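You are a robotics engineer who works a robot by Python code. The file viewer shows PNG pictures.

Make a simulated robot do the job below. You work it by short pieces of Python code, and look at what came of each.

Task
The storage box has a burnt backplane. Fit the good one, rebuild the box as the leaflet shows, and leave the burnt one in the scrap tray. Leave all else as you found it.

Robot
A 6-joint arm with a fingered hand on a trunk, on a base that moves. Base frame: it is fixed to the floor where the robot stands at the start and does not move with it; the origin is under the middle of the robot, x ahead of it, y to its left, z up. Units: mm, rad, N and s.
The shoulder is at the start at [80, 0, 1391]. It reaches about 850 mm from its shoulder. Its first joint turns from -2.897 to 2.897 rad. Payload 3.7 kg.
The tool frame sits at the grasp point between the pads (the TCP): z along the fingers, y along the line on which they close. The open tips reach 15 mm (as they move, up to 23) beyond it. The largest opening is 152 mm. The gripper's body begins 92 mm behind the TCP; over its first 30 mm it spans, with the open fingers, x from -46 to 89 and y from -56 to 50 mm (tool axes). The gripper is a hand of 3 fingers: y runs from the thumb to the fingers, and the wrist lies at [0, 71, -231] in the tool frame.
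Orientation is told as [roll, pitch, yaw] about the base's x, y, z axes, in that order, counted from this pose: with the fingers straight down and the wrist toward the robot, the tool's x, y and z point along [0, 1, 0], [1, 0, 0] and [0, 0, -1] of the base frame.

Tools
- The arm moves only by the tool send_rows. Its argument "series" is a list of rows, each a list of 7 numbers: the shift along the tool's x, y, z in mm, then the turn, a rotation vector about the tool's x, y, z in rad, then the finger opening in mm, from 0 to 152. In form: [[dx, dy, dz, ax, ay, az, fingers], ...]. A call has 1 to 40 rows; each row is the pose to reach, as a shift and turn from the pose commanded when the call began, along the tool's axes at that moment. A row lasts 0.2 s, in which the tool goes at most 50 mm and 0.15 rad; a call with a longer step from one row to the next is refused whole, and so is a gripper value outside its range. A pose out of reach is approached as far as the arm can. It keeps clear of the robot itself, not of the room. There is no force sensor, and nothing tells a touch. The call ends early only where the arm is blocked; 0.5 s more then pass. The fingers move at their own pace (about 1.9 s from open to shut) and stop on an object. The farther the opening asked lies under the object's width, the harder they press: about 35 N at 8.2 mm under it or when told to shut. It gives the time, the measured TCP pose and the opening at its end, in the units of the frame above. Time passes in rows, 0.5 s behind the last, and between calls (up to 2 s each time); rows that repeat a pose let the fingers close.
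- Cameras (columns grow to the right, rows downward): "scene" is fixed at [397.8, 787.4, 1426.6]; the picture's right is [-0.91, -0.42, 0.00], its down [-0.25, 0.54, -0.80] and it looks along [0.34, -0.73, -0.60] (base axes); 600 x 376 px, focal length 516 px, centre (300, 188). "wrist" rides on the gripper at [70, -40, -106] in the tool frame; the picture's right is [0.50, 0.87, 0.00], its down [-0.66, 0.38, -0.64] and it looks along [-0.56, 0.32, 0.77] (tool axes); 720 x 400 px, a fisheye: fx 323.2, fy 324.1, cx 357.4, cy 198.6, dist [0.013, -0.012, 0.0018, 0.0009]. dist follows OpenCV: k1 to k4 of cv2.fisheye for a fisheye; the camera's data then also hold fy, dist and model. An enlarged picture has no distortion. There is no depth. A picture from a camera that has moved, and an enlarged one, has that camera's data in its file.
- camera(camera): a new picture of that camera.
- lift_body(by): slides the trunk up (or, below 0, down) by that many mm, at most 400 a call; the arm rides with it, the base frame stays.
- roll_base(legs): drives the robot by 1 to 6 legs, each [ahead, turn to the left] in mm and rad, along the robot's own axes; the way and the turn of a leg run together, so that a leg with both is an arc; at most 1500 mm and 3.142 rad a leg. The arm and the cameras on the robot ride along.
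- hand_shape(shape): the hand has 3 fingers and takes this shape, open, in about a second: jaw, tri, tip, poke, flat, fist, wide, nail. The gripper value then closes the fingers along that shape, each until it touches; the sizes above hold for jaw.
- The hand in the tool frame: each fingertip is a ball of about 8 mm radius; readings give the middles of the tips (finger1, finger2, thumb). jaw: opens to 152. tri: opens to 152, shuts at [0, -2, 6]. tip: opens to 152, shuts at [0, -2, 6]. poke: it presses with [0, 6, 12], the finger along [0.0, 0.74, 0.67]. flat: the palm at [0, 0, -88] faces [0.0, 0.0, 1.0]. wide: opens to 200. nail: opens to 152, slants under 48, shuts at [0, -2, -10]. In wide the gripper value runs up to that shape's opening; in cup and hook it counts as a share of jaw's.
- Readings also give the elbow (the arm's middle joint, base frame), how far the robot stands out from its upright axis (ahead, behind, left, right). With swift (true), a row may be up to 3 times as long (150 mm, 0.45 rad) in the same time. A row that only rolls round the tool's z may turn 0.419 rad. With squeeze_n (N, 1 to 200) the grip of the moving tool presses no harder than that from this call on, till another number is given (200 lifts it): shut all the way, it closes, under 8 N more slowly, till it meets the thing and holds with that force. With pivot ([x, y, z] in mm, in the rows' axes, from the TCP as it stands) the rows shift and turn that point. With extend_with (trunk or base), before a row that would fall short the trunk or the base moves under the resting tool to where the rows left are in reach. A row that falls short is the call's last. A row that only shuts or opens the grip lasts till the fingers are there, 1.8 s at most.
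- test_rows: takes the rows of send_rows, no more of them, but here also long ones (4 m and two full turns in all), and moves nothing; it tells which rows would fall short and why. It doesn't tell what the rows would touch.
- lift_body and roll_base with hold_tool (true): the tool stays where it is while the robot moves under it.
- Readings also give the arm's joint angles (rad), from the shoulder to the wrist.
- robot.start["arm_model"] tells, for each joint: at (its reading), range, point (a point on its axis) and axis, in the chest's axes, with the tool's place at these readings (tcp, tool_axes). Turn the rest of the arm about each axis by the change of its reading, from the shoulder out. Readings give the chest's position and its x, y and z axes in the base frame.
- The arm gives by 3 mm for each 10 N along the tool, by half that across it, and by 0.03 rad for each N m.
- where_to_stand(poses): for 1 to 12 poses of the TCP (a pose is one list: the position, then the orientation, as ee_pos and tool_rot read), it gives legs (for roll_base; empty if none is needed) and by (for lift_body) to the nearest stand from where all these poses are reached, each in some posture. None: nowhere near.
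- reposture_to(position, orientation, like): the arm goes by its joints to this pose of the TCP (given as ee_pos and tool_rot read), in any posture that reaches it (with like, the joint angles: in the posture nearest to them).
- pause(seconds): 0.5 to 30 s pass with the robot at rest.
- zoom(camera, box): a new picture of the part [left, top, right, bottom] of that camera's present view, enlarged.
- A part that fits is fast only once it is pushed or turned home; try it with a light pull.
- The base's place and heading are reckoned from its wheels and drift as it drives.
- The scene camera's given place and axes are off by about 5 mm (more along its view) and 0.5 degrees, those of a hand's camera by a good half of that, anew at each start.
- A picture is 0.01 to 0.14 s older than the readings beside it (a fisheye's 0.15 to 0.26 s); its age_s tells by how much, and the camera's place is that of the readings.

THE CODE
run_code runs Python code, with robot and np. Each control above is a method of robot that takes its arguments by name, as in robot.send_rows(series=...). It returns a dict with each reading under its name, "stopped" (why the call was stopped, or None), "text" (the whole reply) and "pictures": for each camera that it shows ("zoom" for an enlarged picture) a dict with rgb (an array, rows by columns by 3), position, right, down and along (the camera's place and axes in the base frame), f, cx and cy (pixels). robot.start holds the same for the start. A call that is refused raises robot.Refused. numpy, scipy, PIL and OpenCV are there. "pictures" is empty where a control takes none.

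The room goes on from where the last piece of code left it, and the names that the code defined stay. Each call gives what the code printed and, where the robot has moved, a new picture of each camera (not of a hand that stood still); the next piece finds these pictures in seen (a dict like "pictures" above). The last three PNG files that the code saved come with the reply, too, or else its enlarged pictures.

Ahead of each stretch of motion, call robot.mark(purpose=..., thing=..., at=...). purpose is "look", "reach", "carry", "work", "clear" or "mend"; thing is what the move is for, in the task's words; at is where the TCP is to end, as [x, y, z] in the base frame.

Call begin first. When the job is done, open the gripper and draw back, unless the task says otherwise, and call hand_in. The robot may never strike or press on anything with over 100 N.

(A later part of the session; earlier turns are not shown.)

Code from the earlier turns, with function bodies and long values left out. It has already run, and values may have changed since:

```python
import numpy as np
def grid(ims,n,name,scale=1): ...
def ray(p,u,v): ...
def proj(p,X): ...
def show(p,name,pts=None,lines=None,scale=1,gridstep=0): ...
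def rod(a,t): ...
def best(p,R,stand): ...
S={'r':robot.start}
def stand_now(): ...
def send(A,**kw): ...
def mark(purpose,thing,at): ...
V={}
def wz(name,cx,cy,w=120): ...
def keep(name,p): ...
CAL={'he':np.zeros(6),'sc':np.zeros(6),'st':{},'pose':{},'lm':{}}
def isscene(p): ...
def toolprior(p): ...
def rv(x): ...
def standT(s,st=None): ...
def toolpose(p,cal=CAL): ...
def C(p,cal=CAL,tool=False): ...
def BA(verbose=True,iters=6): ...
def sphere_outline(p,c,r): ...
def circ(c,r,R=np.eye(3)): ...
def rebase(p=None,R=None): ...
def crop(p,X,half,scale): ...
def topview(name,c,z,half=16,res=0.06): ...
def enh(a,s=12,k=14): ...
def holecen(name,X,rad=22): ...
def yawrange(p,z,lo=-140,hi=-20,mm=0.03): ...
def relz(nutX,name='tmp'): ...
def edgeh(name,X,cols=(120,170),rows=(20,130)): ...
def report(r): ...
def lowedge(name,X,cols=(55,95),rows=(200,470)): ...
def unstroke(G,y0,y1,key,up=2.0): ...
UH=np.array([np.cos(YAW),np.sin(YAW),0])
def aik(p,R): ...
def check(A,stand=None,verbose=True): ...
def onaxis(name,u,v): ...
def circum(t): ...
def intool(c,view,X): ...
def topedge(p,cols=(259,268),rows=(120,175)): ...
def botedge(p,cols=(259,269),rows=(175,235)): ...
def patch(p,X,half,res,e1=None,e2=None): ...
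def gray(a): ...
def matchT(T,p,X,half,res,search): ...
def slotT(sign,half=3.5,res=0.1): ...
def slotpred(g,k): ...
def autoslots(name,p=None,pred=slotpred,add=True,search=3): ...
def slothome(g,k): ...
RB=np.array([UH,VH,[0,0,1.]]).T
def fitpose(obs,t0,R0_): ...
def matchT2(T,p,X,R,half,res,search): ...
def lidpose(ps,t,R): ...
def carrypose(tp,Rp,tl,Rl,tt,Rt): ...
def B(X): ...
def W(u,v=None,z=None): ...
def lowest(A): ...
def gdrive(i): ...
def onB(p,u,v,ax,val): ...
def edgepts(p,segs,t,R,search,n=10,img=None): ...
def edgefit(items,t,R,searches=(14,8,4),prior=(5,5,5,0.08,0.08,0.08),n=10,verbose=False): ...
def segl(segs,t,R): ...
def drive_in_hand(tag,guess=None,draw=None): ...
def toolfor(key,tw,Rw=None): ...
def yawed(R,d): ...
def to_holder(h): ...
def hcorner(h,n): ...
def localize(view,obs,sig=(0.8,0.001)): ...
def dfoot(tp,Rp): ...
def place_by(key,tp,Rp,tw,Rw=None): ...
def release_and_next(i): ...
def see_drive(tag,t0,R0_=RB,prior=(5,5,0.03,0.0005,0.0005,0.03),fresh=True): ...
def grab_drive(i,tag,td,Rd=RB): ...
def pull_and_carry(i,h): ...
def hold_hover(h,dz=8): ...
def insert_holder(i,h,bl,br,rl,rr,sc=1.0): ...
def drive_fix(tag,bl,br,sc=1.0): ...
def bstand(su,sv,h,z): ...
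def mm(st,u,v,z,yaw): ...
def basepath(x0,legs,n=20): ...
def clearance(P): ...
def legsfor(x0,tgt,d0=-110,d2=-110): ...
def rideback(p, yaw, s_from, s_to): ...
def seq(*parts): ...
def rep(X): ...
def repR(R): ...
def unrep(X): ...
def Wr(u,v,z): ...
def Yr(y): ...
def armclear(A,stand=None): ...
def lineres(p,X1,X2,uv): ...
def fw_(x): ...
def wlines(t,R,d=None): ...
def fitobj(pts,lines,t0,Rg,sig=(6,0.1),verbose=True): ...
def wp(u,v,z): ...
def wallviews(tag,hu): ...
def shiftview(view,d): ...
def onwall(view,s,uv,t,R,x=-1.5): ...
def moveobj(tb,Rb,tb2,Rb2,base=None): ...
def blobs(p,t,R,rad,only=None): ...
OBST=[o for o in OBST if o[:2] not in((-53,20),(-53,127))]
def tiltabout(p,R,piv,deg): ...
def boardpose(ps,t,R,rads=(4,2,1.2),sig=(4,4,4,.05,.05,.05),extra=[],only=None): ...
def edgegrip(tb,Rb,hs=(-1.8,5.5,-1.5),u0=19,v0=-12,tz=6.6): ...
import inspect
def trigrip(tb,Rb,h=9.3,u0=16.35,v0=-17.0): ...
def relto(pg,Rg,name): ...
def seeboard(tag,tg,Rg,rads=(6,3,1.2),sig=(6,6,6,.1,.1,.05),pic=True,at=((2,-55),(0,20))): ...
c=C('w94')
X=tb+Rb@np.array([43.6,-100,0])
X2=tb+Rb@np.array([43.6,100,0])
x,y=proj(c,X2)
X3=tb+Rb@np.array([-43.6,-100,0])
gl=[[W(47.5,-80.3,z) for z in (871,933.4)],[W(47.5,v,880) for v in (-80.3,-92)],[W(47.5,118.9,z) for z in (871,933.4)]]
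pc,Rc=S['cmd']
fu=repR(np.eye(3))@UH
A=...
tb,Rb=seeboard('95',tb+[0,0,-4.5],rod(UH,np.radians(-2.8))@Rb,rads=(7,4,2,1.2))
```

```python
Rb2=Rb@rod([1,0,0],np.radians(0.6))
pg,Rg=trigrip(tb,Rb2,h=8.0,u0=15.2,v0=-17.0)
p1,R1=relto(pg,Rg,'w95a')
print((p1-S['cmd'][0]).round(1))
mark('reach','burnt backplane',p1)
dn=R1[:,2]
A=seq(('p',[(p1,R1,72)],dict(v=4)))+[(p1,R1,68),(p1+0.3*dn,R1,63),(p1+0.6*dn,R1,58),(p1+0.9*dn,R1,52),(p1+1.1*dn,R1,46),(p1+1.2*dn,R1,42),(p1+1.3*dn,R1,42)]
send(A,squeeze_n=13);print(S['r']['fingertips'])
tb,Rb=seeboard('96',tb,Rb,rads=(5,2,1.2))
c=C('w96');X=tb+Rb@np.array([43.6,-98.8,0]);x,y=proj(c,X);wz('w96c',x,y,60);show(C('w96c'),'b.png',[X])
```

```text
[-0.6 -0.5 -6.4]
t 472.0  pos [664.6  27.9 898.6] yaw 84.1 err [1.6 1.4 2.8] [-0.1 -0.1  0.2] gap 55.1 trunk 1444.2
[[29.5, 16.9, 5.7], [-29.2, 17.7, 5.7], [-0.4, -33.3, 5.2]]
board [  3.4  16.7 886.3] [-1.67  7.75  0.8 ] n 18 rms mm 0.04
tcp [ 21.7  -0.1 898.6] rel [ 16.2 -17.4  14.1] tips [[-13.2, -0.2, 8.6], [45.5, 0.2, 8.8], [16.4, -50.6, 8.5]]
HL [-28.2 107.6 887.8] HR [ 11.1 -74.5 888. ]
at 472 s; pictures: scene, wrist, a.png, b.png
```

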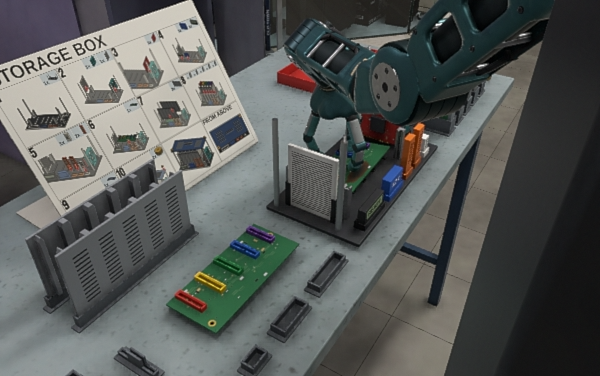

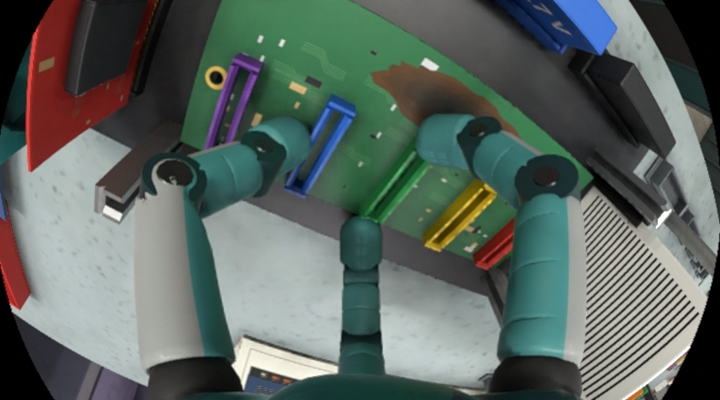

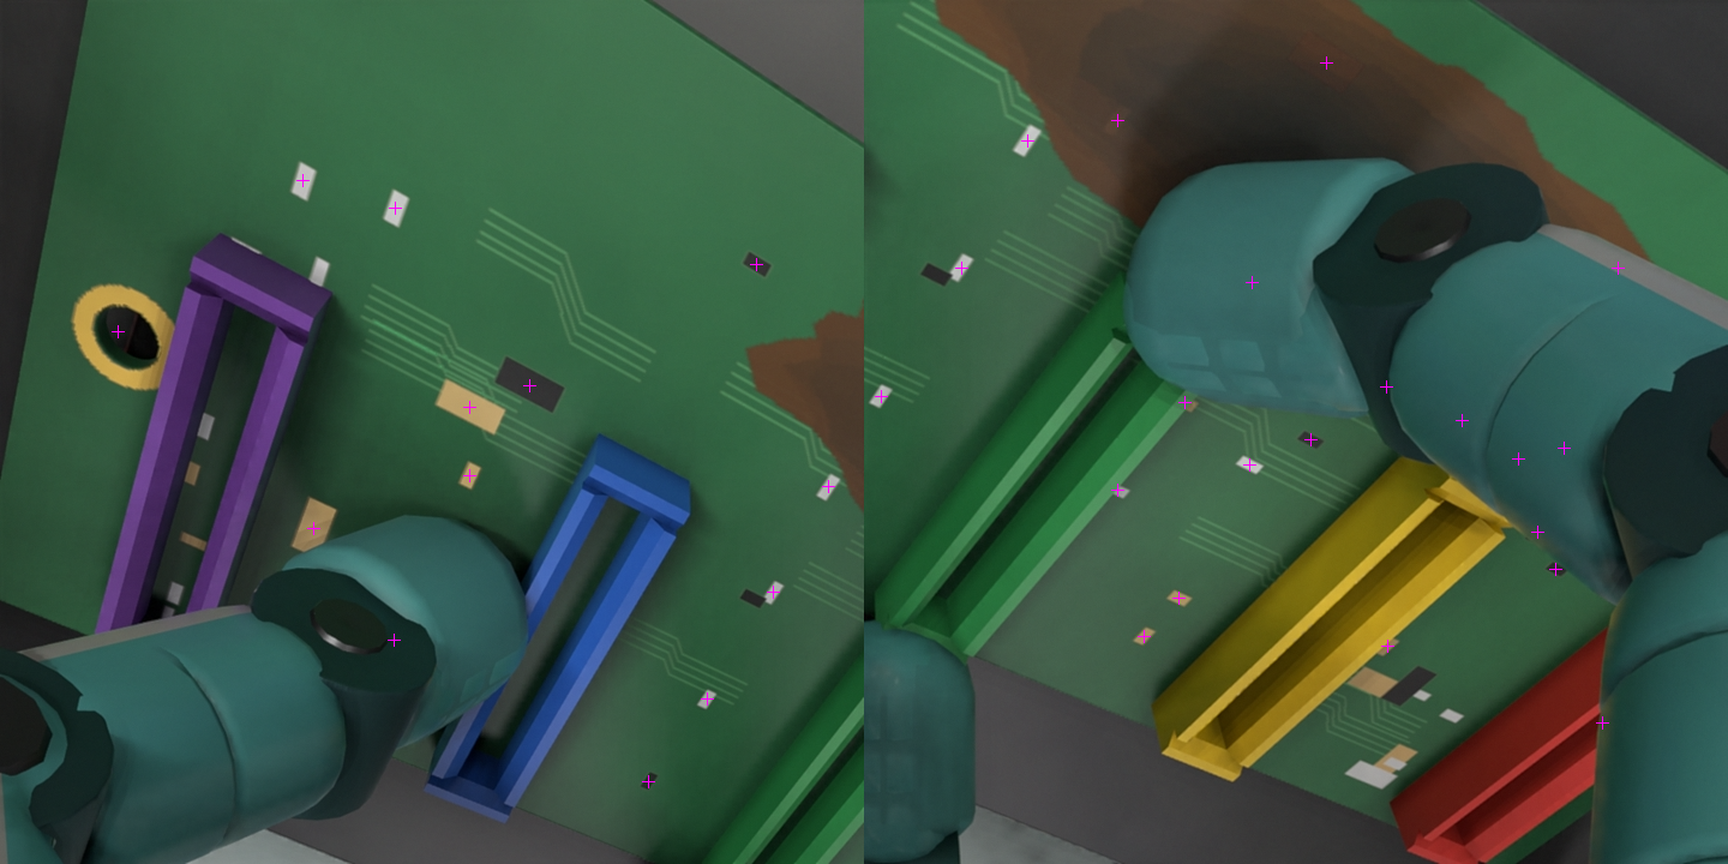

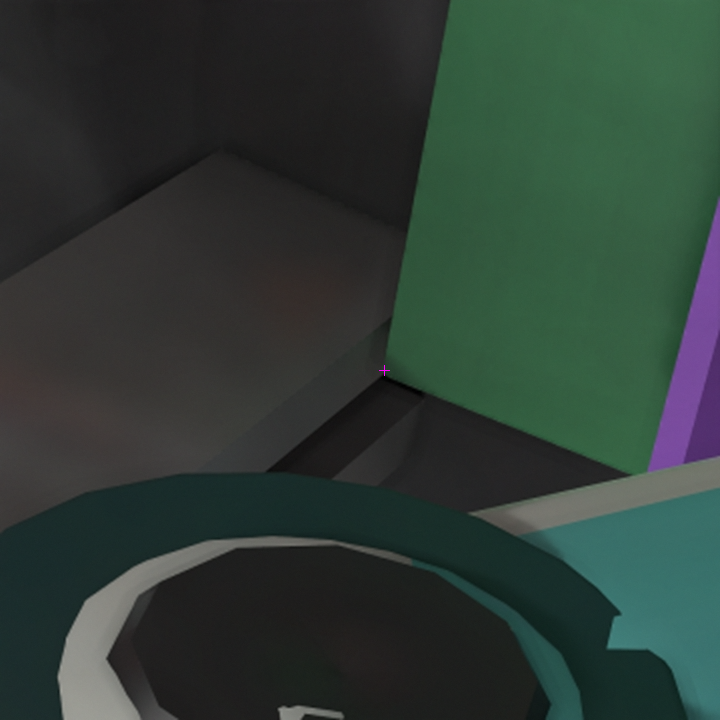

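```python
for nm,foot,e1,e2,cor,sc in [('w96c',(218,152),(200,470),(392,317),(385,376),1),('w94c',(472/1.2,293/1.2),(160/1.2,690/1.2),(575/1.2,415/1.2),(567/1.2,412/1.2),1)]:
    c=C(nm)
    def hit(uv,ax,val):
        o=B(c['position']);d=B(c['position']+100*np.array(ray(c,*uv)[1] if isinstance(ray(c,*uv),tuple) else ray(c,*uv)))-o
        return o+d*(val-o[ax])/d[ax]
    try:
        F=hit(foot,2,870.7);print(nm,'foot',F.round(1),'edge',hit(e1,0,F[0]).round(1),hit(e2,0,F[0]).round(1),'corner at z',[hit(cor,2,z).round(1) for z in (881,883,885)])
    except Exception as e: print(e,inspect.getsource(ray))
print(B(tb+Rb@np.array([43.6,-98.8,0])),B(tb+Rb@np.array([43.6,98.8,0])))
```

```text
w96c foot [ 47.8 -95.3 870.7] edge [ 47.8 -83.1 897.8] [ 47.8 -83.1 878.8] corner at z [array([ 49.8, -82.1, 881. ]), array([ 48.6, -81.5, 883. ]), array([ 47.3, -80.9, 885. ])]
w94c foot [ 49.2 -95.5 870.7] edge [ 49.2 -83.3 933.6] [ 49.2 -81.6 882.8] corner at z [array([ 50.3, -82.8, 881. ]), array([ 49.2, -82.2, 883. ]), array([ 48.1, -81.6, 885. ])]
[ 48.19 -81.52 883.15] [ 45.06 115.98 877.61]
at 472 s; pictures: none, as the robot has not moved
```

```python
pc,Rc=S['cmd']
mark('carry','burnt backplane',pc+[0,0,10])
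A=[(pc+[0,0,z]-k*fu,Rc,42) for z,k in ((2,0),(4.5,0.4),(7.5,1),(9.7,1.3),(10,1.3))]
send(A);print(S['r']['fingertips'])
tb,Rb=seeboard('97',tb+[0,0,7],Rb,rads=(7,4,2,1.2))
```

```text
t 473.3  pos [661.9  27.7 906.4] yaw 84.1 err [0.1 1.  0.6] [-0.1 -0.1  0.2] gap 50.2 trunk 1444.3
[[27.7, 15.9, 5.1], [-27.5, 16.5, 5.0], [-0.5, -26.7, 3.0]]
board [  0.1  17.3 889. ] [-1.26  7.27  0.11] n 17 rms mm 0.05
tcp [ 18.8  -0.4 906.3] rel [ 16.4 -18.2  19.1] tips [[-11.4, -2.4, 14.3], [43.8, -1.6, 14.0], [17.0, -44.9, 15.9]]
HL [-30.4 108.6 890.9] HR [  6.6 -73.9 890.2]
at 473 s; pictures: scene, wrist, a.png
```

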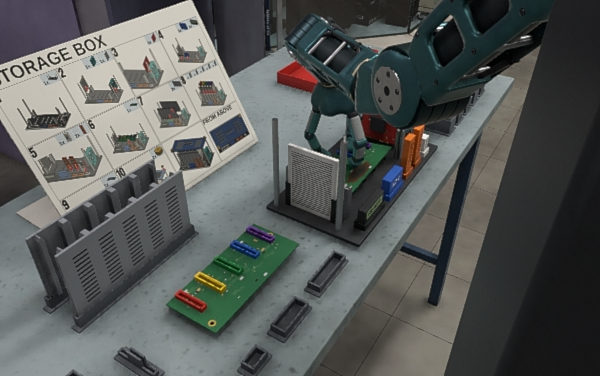

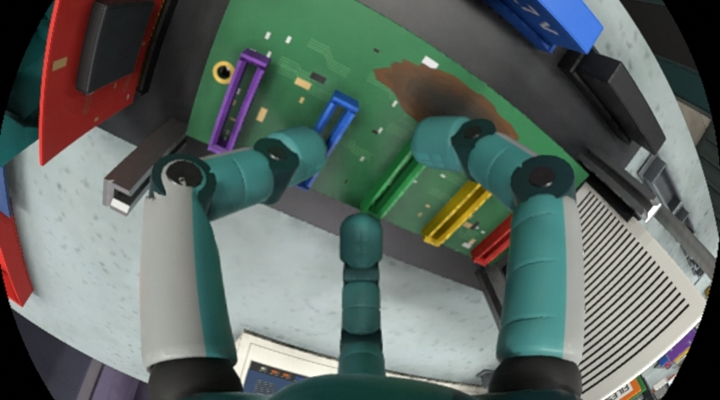

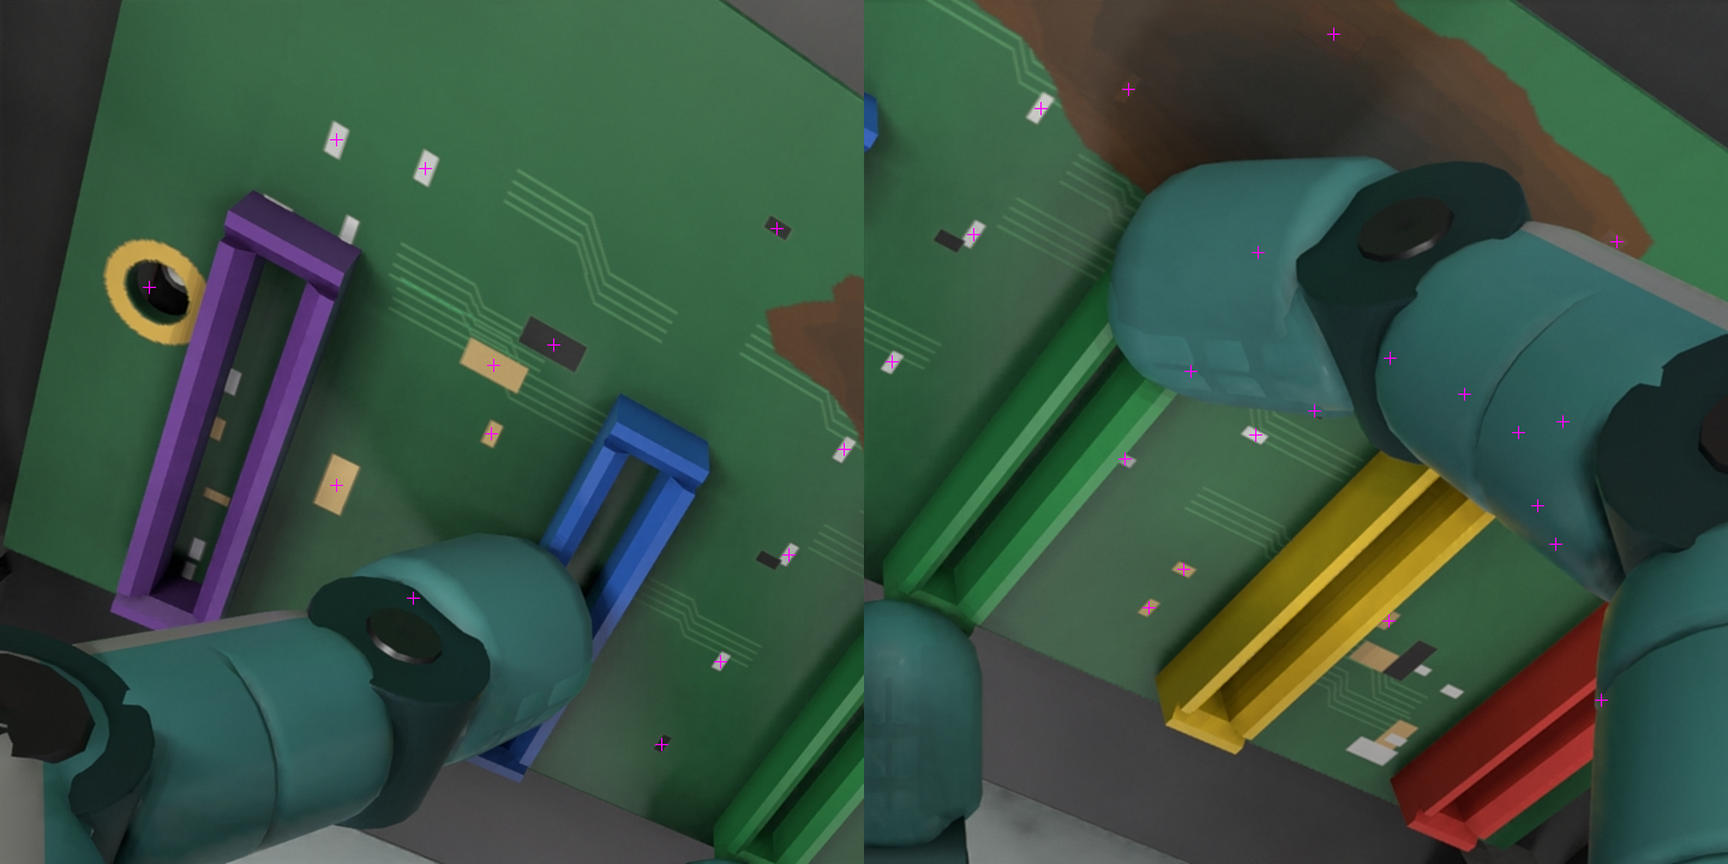

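```python
tb97,Rb97=tb.copy(),Rb.copy()
def rehist(tag,tg,Rg):
    t2,R2=boardpose([C('w%sa'%tag),C('w%sb'%tag)],tg,Rg,rads=(9,5,2,1.2),sig=(8,8,8,.15,.15,.08))
    t,R=toolpose(V['w%sa'%tag]);print('   ',tag,V['w%sa'%tag]['t'],'tcp',B(t).round(1),'rel',(R2.T@(t-t2)).round(1));return t2,R2
t_,R_=W(-0.4,18.4,879.3),RB.copy()
prev=None
for tag in ['64','65','66','67','68','70','71','72','73','74','81','82','83','84']:
    tt,_=toolpose(V['w%sa'%tag])
    g=t_ if tag in('64','70','81') else t_+(tt-prev)*0.8
    if tag in('64','70','81'): g=W(-0.4,18.4,879.3);R_=RB.copy()
    try: t_,R_=rehist(tag,g,R_)
    except Exception as e: print(tag,e)
    prev=tt
grid([V['w82a'],V['w82b'],V['w83a'],V['w83b']],2,'a.png',1.1)
```

```text
board [ -1.1  18.1 879.1] [-0.34 -0.32 -0.22] n 18 rms mm 0.06
    64 413.4 tcp [  0.5  17.5 894.4] rel [ 1.6 -0.7 15.3]
board [ -1.7  18.6 879.4] [-0.25  0.17 -0.25] n 15 rms mm 0.05
    65 414.1 tcp [  0.3  17.7 894.6] rel [ 2.  -0.9 15.3]
board [  2.   20.1 894.5] [-7.3   0.11  0.49] n 14 rms mm 0.05
    66 415.9 tcp [ -0.3  21.  913. ] rel [-2.4 -1.4 18.5]
board [  0.9  19.2 886.6] [-4.37 -0.14  0.04] n 14 rms mm 0.05
    67 416.8 tcp [ -1.8  20.1 905.3] rel [-2.7 -0.6 18.7]
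board [ -0.1  18.7 882.7] [-2.45 -0.07 -0.63] n 18 rms mm 0.05
    68 417.7 tcp [ -2.7  19.5 901.5] rel [-2.6  0.1 18.8]
board [  0.9  18.6 877.3] [-0.17  0.04 -0.52] n 21 rms mm 0.06
    70 422.3 tcp [  7.4  18.9 894.5] rel [ 6.4  0.3 17.2]
board [ -0.3  18.2 879.7] [-0.05  0.19 -0.03] n 20 rms mm 0.06
    71 423.4 tcp [  5.3  18.5 894.6] rel [ 5.5  0.3 14.9]
board [  0.7  18.  880.1] [-0.06 -0.36 -0.21] n 22 rms mm 0.06
    72 425.6 tcp [  6.2  17.3 893. ] rel [ 5.6 -0.6 12.8]
board [ -0.2  18.5 879.2] [-0.08  0.28 -0.3 ] n 21 rms mm 0.05
    73 426.9 tcp [  5.2  19.1 893.2] rel [ 5.3  0.7 14. ]
board [ -0.4  17.9 879.5] [-0.01  0.26 -0.48] n 20 rms mm 0.05
    74 427.8 tcp [  5.4  17.5 909. ] rel [ 5.7 -0.4 29.6]
board [ -1.1  19.5 877.8] [ 0.08 -0.27 -0.22] n 19 rms mm 0.04
    81 444.6 tcp [ -0.3  20.1 893.2] rel [ 0.9  0.6 15.4]
board [  0.1  19.3 883.5] [ 0.25  1.39 -0.21] n 18 rms mm 0.06
    82 446.1 tcp [ -1.4  20.9 901.5] rel [-2.   1.6 17.9]
board [  4.4  19.  892.4] [2.2  9.01 0.07] n 18 rms mm 0.06
    83 447.4 tcp [  0.8  20.9 911.3] rel [-6.6  2.6 17.9]
board [  3.8  19.5 886.1] [-1.47  7.42 -0.14] n 18 rms mm 0.06
    84 448.6 tcp [ -0.2  21.9 905.2] rel [-6.4  1.8 18.5]
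at 473 s; pictures: a.png
```

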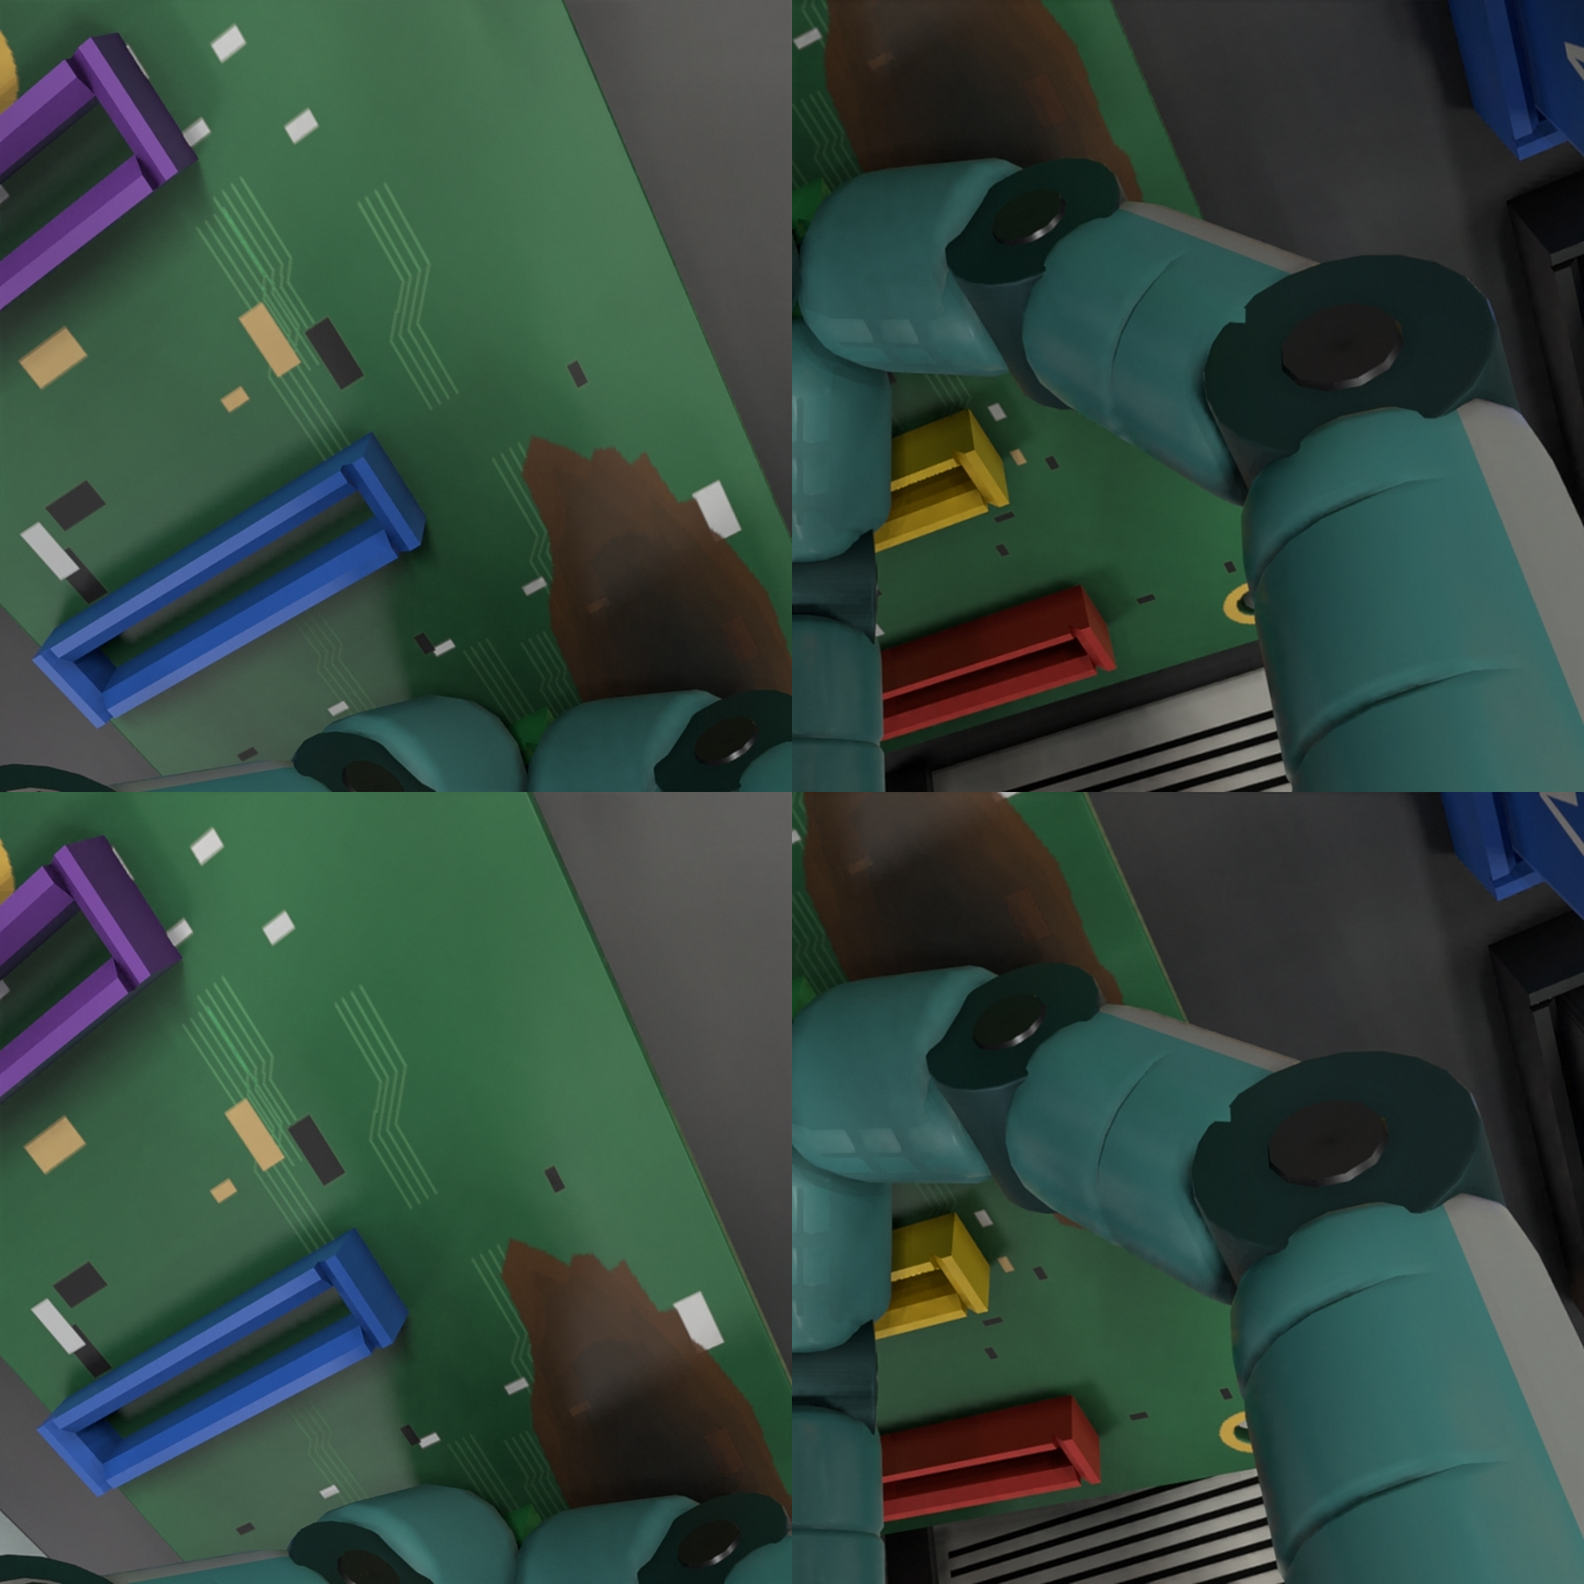

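```python
pc,Rc=S['cmd']
A=[(pc+[0,0,z],Rc,42) for z in (1.5,4,7,9,9.7,10)]
send(A);print(S['r']['fingertips'])
tb,Rb=seeboard('98',tb97+[0,0,10],Rb97,rads=(7,4,2,1.2))
```

```text
t 475.0  pos [663.3  27.9 917.4] yaw 84.1 err [1.5 1.2 1.6] [-0.1 -0.1  0.2] gap 50.2 trunk 1444.3
[[27.7, 15.9, 5.1], [-27.5, 16.5, 5.0], [-0.5, -26.7, 3.0]]
board [  1.4  17.3 900.1] [-1.36  7.07  0.08] n 16 rms mm 0.05
tcp [ 20.1  -0.5 917.5] rel [ 16.4 -18.3  19.1] tips [[-11.4, -2.5, 14.4], [43.8, -1.6, 13.9], [17.0, -45.0, 15.8]]
HL [-29.1 108.6 901.7] HR [  7.9 -73.9 901.5]
at 475 s; pictures: scene, wrist, a.png
```

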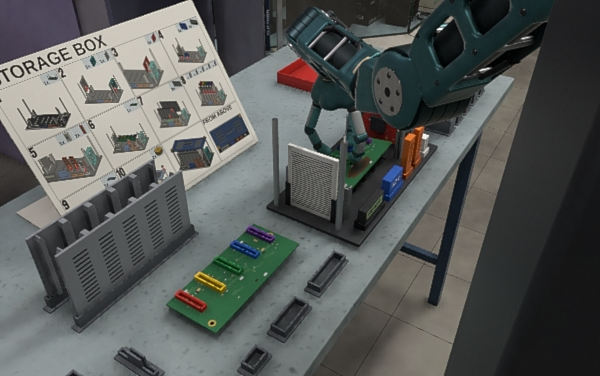

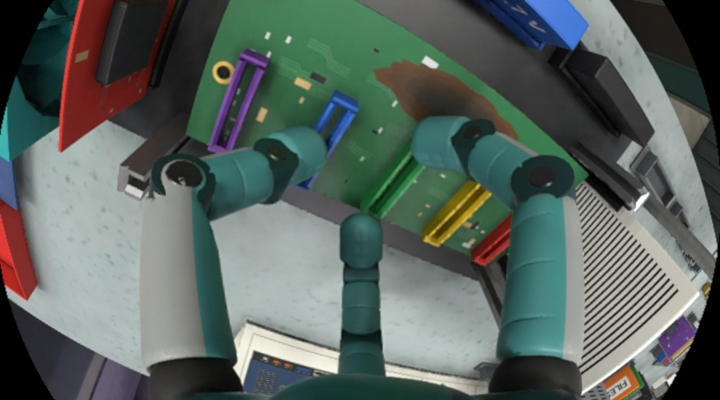

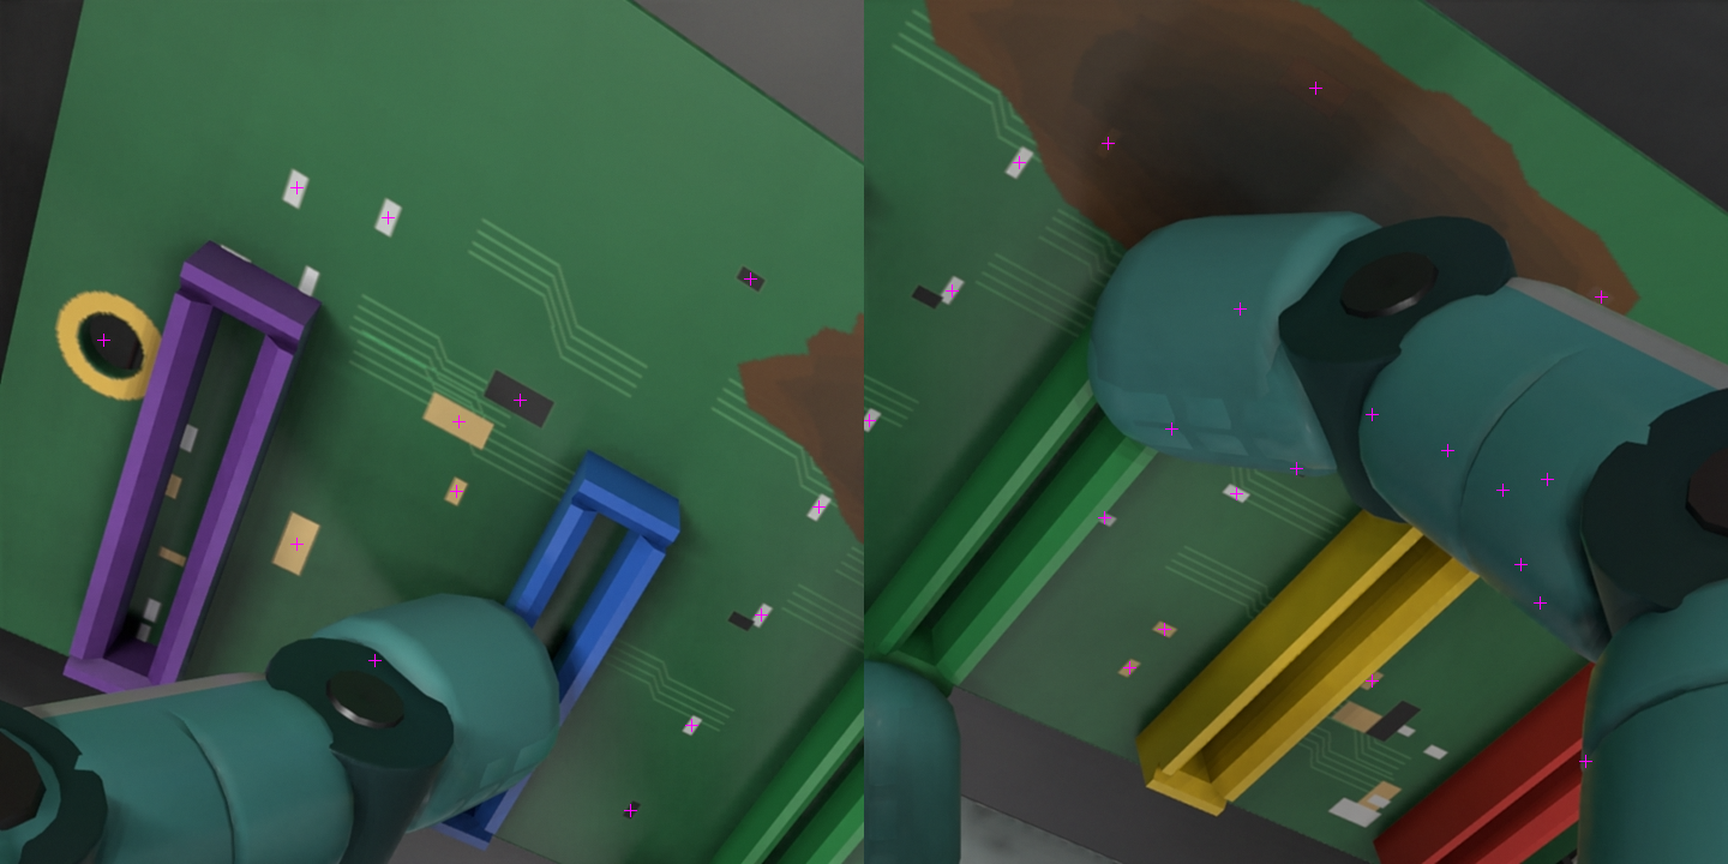

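```python
print(stand_now(),OBST,CAL['st'])
```

```text
(303.6, 463.1, np.float64(-1.3136660314809774), 1444.3) [(-60.5, 161.6, 1050), (60.5, -162.6, 1050), (60, 161.5, 1038), (-60, -162, 1038), (0, 150, 995), (-50, -260, 1019), (-50, -370, 1019), (-50, -480, 1019), (352, 200, 1128), (352, 400, 1128)] {0: array([-3.31, 12.  ,  0.03]), 2: array([-1.86,  1.65, -0.  ])}
at 475 s; pictures: none, as the robot has not moved
```

```python
for su in (-320,-335):
  for sv in (-220,-270,-320,-370):
    for yaw in (83.7,90,96):
        print(su,sv,yaw,[(z,round(min(mm(bstand(su,sv,-90,z),273,-405,zz,yaw) for zz in (884,)),2),round(mm(bstand(su,sv,-90,z),273,-405,935,yaw),2)) for z in (1250,1300,1350,1400)])
```

```text
-320 -220 83.7 [(1250, -9, -9), (1300, -9, -9), (1350, -9, -9), (1400, -9, -9)]
-320 -220 90 [(1250, -9, np.float64(0.45)), (1300, -9, -9), (1350, -9, -9), (1400, -9, -9)]
-320 -220 96 [(1250, np.float64(0.37), np.float64(0.53)), (1300, -9, np.float64(0.38)), (1350, -9, -9), (1400, -9, -9)]
-320 -270 83.7 [(1250, -9, np.float64(0.4)), (1300, -9, -9), (1350, -9, -9), (1400, -9, -9)]
-320 -270 90 [(1250, np.float64(0.39), np.float64(0.41)), (1300, -9, np.float64(0.4)), (1350, -9, -9), (1400, -9, -9)]
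-320 -270 96 [(1250, np.float64(0.56), np.float64(0.43)), (1300, -9, np.float64(0.56)), (1350, -9, -9), (1400, -9, -9)]
-320 -320 83.7 [(1250, -9, np.float64(0.32)), (1300, -9, -9), (1350, -9, -9), (1400, -9, -9)]
-320 -320 90 [(1250, np.float64(0.47), np.float64(0.33)), (1300, -9, np.float64(0.47)), (1350, -9, -9), (1400, -9, -9)]
-320 -320 96 [(1250, np.float64(0.48), np.float64(0.36)), (1300, -9, np.float64(0.48)), (1350, -9, -9), (1400, -9, -9)]
-320 -370 83.7 [(1250, -9, np.float64(0.27)), (1300, -9, -9), (1350, -9, -9), (1400, -9, -9)]
-320 -370 90 [(1250, np.float64(0.43), np.float64(0.28)), (1300, -9, np.float64(0.42)), (1350, -9, -9), (1400, -9, -9)]
-320 -370 96 [(1250, np.float64(0.43), np.float64(0.31)), (1300, -9, np.float64(0.43)), (1350, -9, -9), (1400, -9, -9)]
-335 -220 83.7 [(1250, -9, -9), (1300, -9, -9), (1350, -9, -9), (1400, -9, -9)]
-335 -220 90 [(1250, -9, -9), (1300, -9, -9), (1350, -9, -9), (1400, -9, -9)]
-335 -220 96 [(1250, -9, -9), (1300, -9, -9), (1350, -9, -9), (1400, -9, -9)]
-335 -270 83.7 [(1250, -9, -9), (1300, -9, -9), (1350, -9, -9), (1400, -9, -9)]
-335 -270 90 [(1250, -9, -9), (1300, -9, -9), (1350, -9, -9), (1400, -9, -9)]
-335 -270 96 [(1250, -9, np.float64(0.44)), (1300, -9, -9), (1350, -9, -9), (1400, -9, -9)]
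-335 -320 83.7 [(1250, -9, -9), (1300, -9, -9), (1350, -9, -9), (1400, -9, -9)]
-335 -320 90 [(1250, -9, np.float64(0.29)), (1300, -9, -9), (1350, -9, -9), (1400, -9, -9)]
-335 -320 96 [(1250, -9, np.float64(0.45)), (1300, -9, -9), (1350, -9, -9), (1400, -9, -9)]
-335 -370 83.7 [(1250, -9, -9), (1300, -9, -9), (1350, -9, -9), (1400, -9, -9)]
-335 -370 90 [(1250, -9, -9), (1300, -9, -9), (1350, -9, -9), (1400, -9, -9)]
-335 -370 96 [(1250, -9, np.float64(0.41)), (1300, -9, -9), (1350, -9, -9), (1400, -9, -9)]
at 475 s; pictures: none, as the robot has not moved
```

```python
x0=stand_now()
Rz,tz=standT(2);x0w=(*(Rz@np.array([x0[0],x0[1],0])+tz)[:2],x0[2]+CAL['st'][2][2])
print(B([x0w[0],x0w[1],0]),np.degrees(x0w[2])+6.3)
print(robot.start['text'][:1500])
for L1,a1,L2 in [(160,-0.227,405),(190,-0.24,405),(130,-0.22,405)]:
    P=basepath(x0w,[(L1,a1),(L2,0)]);s1=(*P[20],1444);s2=tuple(P[-1])
    print((L1,a1,L2),'centre',B([*P[20][:2],0])[:2].round(),B([*P[-1][:2],0])[:2].round(),'clear',clearance(P))
    for yaw in (83.7,88,92):
        print('  yaw',yaw,'hold',[round(float(mm((*P[i],1444),200,0,975,yaw)),2) for i in (0,10,20)],'tray',[(z,round(float(mm(s2+(z,),275,-405,884,yaw)),2)) for z in (1280,1320,1350,1380,1410)])
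```

```text
[-384.84  393.25    0.  ] -68.99191345112547
t: 0.0
ee_pos: [432.3, 415.6, 1030.4]
tool_rot: [0.001, 0.0, -0.001]
finger_gap: 151.9
shape: jaw
fingertips: [[72.8, 42.3, 5.9], [-72.8, 41.2, 6.1], [-0.5, -84.4, 6.3]]
joint angles: [-0.777, 1.222, 0.0, 0.307, 0.522, -2.011, 0.885]
elbow: [318.1, 231.1, 1308.1]
trunk travel left (down, up): [-752.0, 88.0]
robot x, y, heading: [2.4, -0.2, 0.003]
stands out: [565.0, 268.0, 511.0, 304.0]
chest position: [-0.6, 0.4, 1391.9]
chest axes: [[1.0, 0.0, 0.0], [0.0, 1.0, -0.0002], [0.0, 0.0002, 1.0]]
(160, -0.227, 405) centre [-345.  239.] [-288. -162.] clear (-205, 338)
  yaw 83.7 hold [-9.0, -9.0, 0.56] tray [(1280, 0.42), (1320, 0.55), (1350, -9.0), (1380, -9.0), (1410, -9.0)]
  yaw 88 hold [-9.0, -9.0, 0.58] tray [(1280, 0.44), (1320, 0.56), (1350, 0.44), (1380, -9.0), (1410, -9.0)]
  yaw 92 hold [-9.0, 0.34, 0.61] tray [(1280, 0.47), (1320, 0.58), (1350, 0.54), (1380, -9.0), (1410, -9.0)]
(190, -0.24, 405) centre [-339.  209.] [-287. -192.] clear (-202, 338)
  yaw 83.7 hold [-9.0, -9.0, 0.48] tray [(1280, 0.37), (1320, 0.49), (1350, 0.41), (1380, -9.0), (1410, -9.0)]
  yaw 88 hold [-9.0, 0.44, 0.51] tray [(1280, 0.39), (1320, 0.51), (1350, 0.53), (1380, -9.0), (1410, -9.0)]
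  yaw 92 hold [-9.0, 0.54, 0.54] tray [(1280, 0.42), (1320, 0.53), (1350, 0.61), (1380, -9.0), (1410, -9.0)]
(130, -0.22, 405) centre [-352.  268.] [-293. -133.] clear (-211, 338)
  yaw 83.7 hold [-9.0, -9.0, 0.45] tray [(1280, 0.5), (1320, 0.35), (1350, -9.0), (1380, -9.0), (1410, -9.0)]
  yaw 88 hold [-9.0, -9.0, 0.56] tray [(1280, 0.52), (1320, 0.5), (1350, -9.0), (1380, -9.0), (1410, -9.0)]
  yaw 92 hold [-9.0, -9.0, 0.63] tray [(1280, 0.54), (1320, 0.58), (1350, -9.0), (1380, -9.0), (1410, -9.0)]
at 475 s; pictures: none, as the robot has not moved
```

```python
for L1,a1,L2 in [(200,-0.27,420),(200,-0.26,420)]:
    P=basepath(x0w,[(L1,a1),(L2,0)]);s2=tuple(P[-1])
    print((L1,a1,L2),'centre',B([*P[20][:2],0])[:2].round(),B([*P[-1][:2],0])[:2].round(),'clear',clearance(P))
    for yaw in (88,92):
      for hu,hv in ((155,30),(165,40),(175,50)):
        print('  yaw',yaw,hu,hv,'hold',[round(float(mm((*P[i],1444),hu,hv,990,yaw)),2) for i in (0,5,10,15,20)])
      print('    tray',[(z,round(float(mm(s2+(z,),272,-405,884,yaw)),2)) for z in (1280,1310,1330,1350,1380)])
# scene view of the column
p=keep('s98',robot.camera(camera='scene')['pictures']['scene'])
x,y,h=x0w;a=np.array([np.cos(h),np.sin(h),0]);l=np.array([-a[1],a[0],0]);c0=np.array([x,y,0])
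L=[[c0-a*d+l*s*105+[0,0,z] for z in np.linspace(500,1400,10)] for d in (150,268) for s in (-1,1)]
cc=C('s98');L=[[X for X in Ls if (X-cc['position'])@cc['along']>20] for Ls in L]
show(cc,'a.png',None,[l_ for l_ in L if len(l_)>1],2);
```

```text
(200, -0.27, 420) centre [-339.  199.] [-299. -219.] clear (-208, 338)
  yaw 88 155 30 hold [0.61, 0.58, 0.46, 0.37, 0.29]
  yaw 88 165 40 hold [0.52, 0.59, 0.47, 0.38, 0.3]
  yaw 88 175 50 hold [0.38, 0.6, 0.48, 0.39, 0.31]
    tray [(1280, 0.39), (1310, 0.49), (1330, 0.53), (1350, 0.3), (1380, -9.0)]
  yaw 92 155 30 hold [0.67, 0.61, 0.49, 0.4, 0.33]
  yaw 92 165 40 hold [0.6, 0.62, 0.5, 0.41, 0.33]
  yaw 92 175 50 hold [0.49, 0.63, 0.51, 0.42, 0.35]
    tray [(1280, 0.42), (1310, 0.5), (1330, 0.57), (1350, 0.46), (1380, -9.0)]
(200, -0.26, 420) centre [-338.  199.] [-293. -218.] clear (-205, 338)
  yaw 88 155 30 hold [0.61, 0.58, 0.46, 0.37, 0.29]
  yaw 88 165 40 hold [0.52, 0.59, 0.47, 0.37, 0.3]
  yaw 88 175 50 hold [0.38, 0.6, 0.48, 0.38, 0.31]
    tray [(1280, 0.37), (1310, 0.46), (1330, 0.52), (1350, 0.49), (1380, -9.0)]
  yaw 92 155 30 hold [0.67, 0.61, 0.49, 0.4, 0.32]
  yaw 92 165 40 hold [0.6, 0.62, 0.5, 0.41, 0.33]
  yaw 92 175 50 hold [0.49, 0.63, 0.51, 0.41, 0.34]
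    tray [(1280, 0.4), (1310, 0.48), (1330, 0.54), (1350, 0.58), (1380, -9.0)]
at 475 s; pictures: a.png
```

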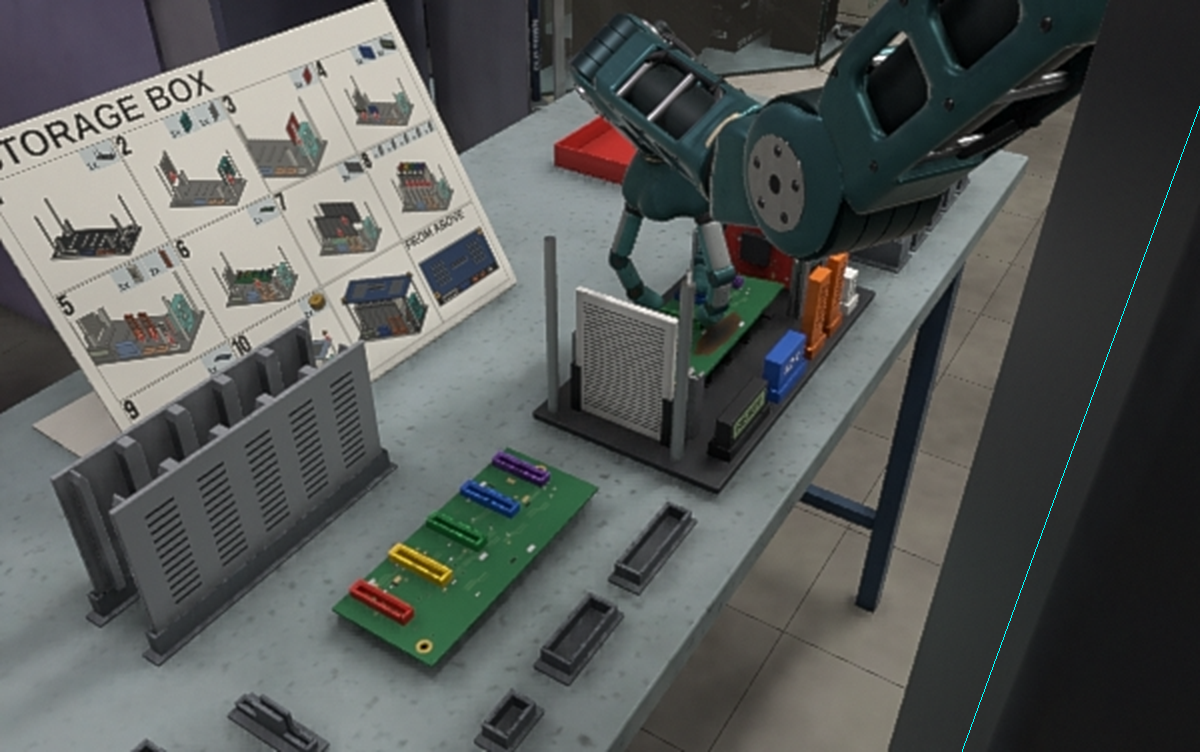

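```python
base0=(S['cmd'][0].copy(),S['cmd'][1].copy());tbb,Rbb=tb.copy(),Rb.copy()
def bp(u,v,z,yaw=0,pitch=0,roll=0): return moveobj(tbb,Rbb,W(u,v,z),RB@rod([0,0,1],np.radians(yaw))@rod([0,1,0],np.radians(pitch))@rod([1,0,0],np.radians(roll)),base0)
w=[bp(0.6,17.8,925,0,4.5,-0.8),bp(0.6,18,958,0,1.5,0),bp(25,19,970,0,0),bp(144,24,970,6)]
A=seq(('p',[w[0],w[1]],dict(v=13,ease=False)),('p',w[2:],dict(v=22,blend=0.5)))
A=seq(('p',w,dict(v=17,blend=0.7)))
check(A);print(armclear(A))
Tb=lambda p,R:(unrep(p)+standT(2)[0]@R@base0[1].T@repR(np.eye(3))@(tbb-unrep(base0[0])))
print([B(Tb(p,R)).round().tolist() for p,R,g in A])
P=basepath(x0w,[(200,-0.27),(420,0)])
print([round(float(best(unrep(A[-1][0]),standT(2)[0]@A[-1][1],(*P[i],1444))[1]),2) for i in (0,5,10,15,20)])
mark('carry','burnt backplane',A[-1][0])
if check(A,verbose=False):
    send(A+[(A[-1][0]+[0,0,0.3],A[-1][1],42)]);print(S['r']['fingertips'])
    tb,Rb=seeboard('99',Tb(*A[-1][:2]),RB@rod([0,0,1],np.radians(6)),rads=(7,4,2,1.2))
```

```text
rows 15 min margin -9.00 at 13 max joint step 0.19
Traceback (most recent call last):
  File "code198", line 6, in <module>
    check(A);print(armclear(A))
                   ~~~~~~~~^^^
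  File "code117", line 13, in armclear
    q,m=best(p,R,st);_,_,pts,_=fk(q,True);Rz=rod([0,0,1],st[2]);pts=pts@Rz.T+[st[0],st[1],st[3]]
                               ~~^^^^^^^^
  File "code9", line 14, in fk
    Ri=rod(a,q[i]-JA[i]);t=t+R@(JP[i]-Ri@JP[i]);R=R@Ri
             ~^^^
TypeError: 'NoneType' object is not subscriptable
at 475 s; pictures: none, as the robot has not moved
```

```python
w=[bp(0.6,17.8,925,0,4.5,-0.8),bp(0.6,18,958,0,1.5,0),bp(25,19,974,0,0),bp(90,26,980,3),bp(140,46,981,6)]
A=seq(('p',w,dict(v=17,blend=0.7)))
ok=check(A)
Tb=lambda p,R:(unrep(p)+standT(2)[0]@R@base0[1].T@repR(np.eye(3))@(tbb-unrep(base0[0])))
print([B(Tb(p,R)).round().tolist() for p,R,g in A])
P=basepath(x0w,[(200,-0.27),(420,0)])
mg=[round(float(best(unrep(A[-1][0]),standT(2)[0]@A[-1][1],(*P[i],1444))[1]),2) for i in (0,5,10,15,20)];print(mg)
if ok and min(mg)>0.1:
    print(armclear(A))
    mark('carry','burnt backplane',A[-1][0])
    send(A+[(A[-1][0]+[0,0,0.3],A[-1][1],42)]);print(S['r']['fingertips'])
    tb,Rb=seeboard('99',Tb(*A[-1][:2]),RB@rod([0,0,1],np.radians(6)),rads=(7,4,2,1.2))
```

```text
rows 15 min margin 0.51 at 5 max joint step 0.10
[[1.0, 17.0, 907.0], [1.0, 18.0, 920.0], [1.0, 18.0, 936.0], [1.0, 18.0, 951.0], [8.0, 18.0, 963.0], [21.0, 19.0, 971.0], [36.0, 20.0, 975.0], [51.0, 22.0, 976.0], [67.0, 24.0, 978.0], [82.0, 25.0, 979.0], [97.0, 29.0, 980.0], [111.0, 35.0, 980.0], [126.0, 40.0, 981.0], [136.0, 44.0, 981.0], [140.0, 46.0, 981.0]]
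[0.6, 0.58, 0.46, 0.36, 0.29]
(114, 0, (-60.5, 161.6, 1050), [-176.0, 208.0, 1172.0])
t 478.4  pos [804.7  42.5 999.3] yaw 89.8 err [2.1 1.2 0.7] [-0.   0.4 -0. ] gap 50.2 trunk 1444.3
[[27.7, 15.9, 5.1], [-27.5, 16.5, 5.0], [-0.5, -26.7, 3.0]]
board [140.6  46.5 980. ] [0.09 0.69 5.84] n 16 rms mm 0.05
tcp [159.   30.1 998.9] rel [ 16.4 -18.2  19.1] tips [[-11.4, -2.4, 14.3], [43.8, -1.5, 14.1], [17.0, -44.8, 15.9]]
HL [101.  134.2 980.6] HR [156.1 -43.7 979.8]
at 478 s; pictures: scene, wrist, a.png
```

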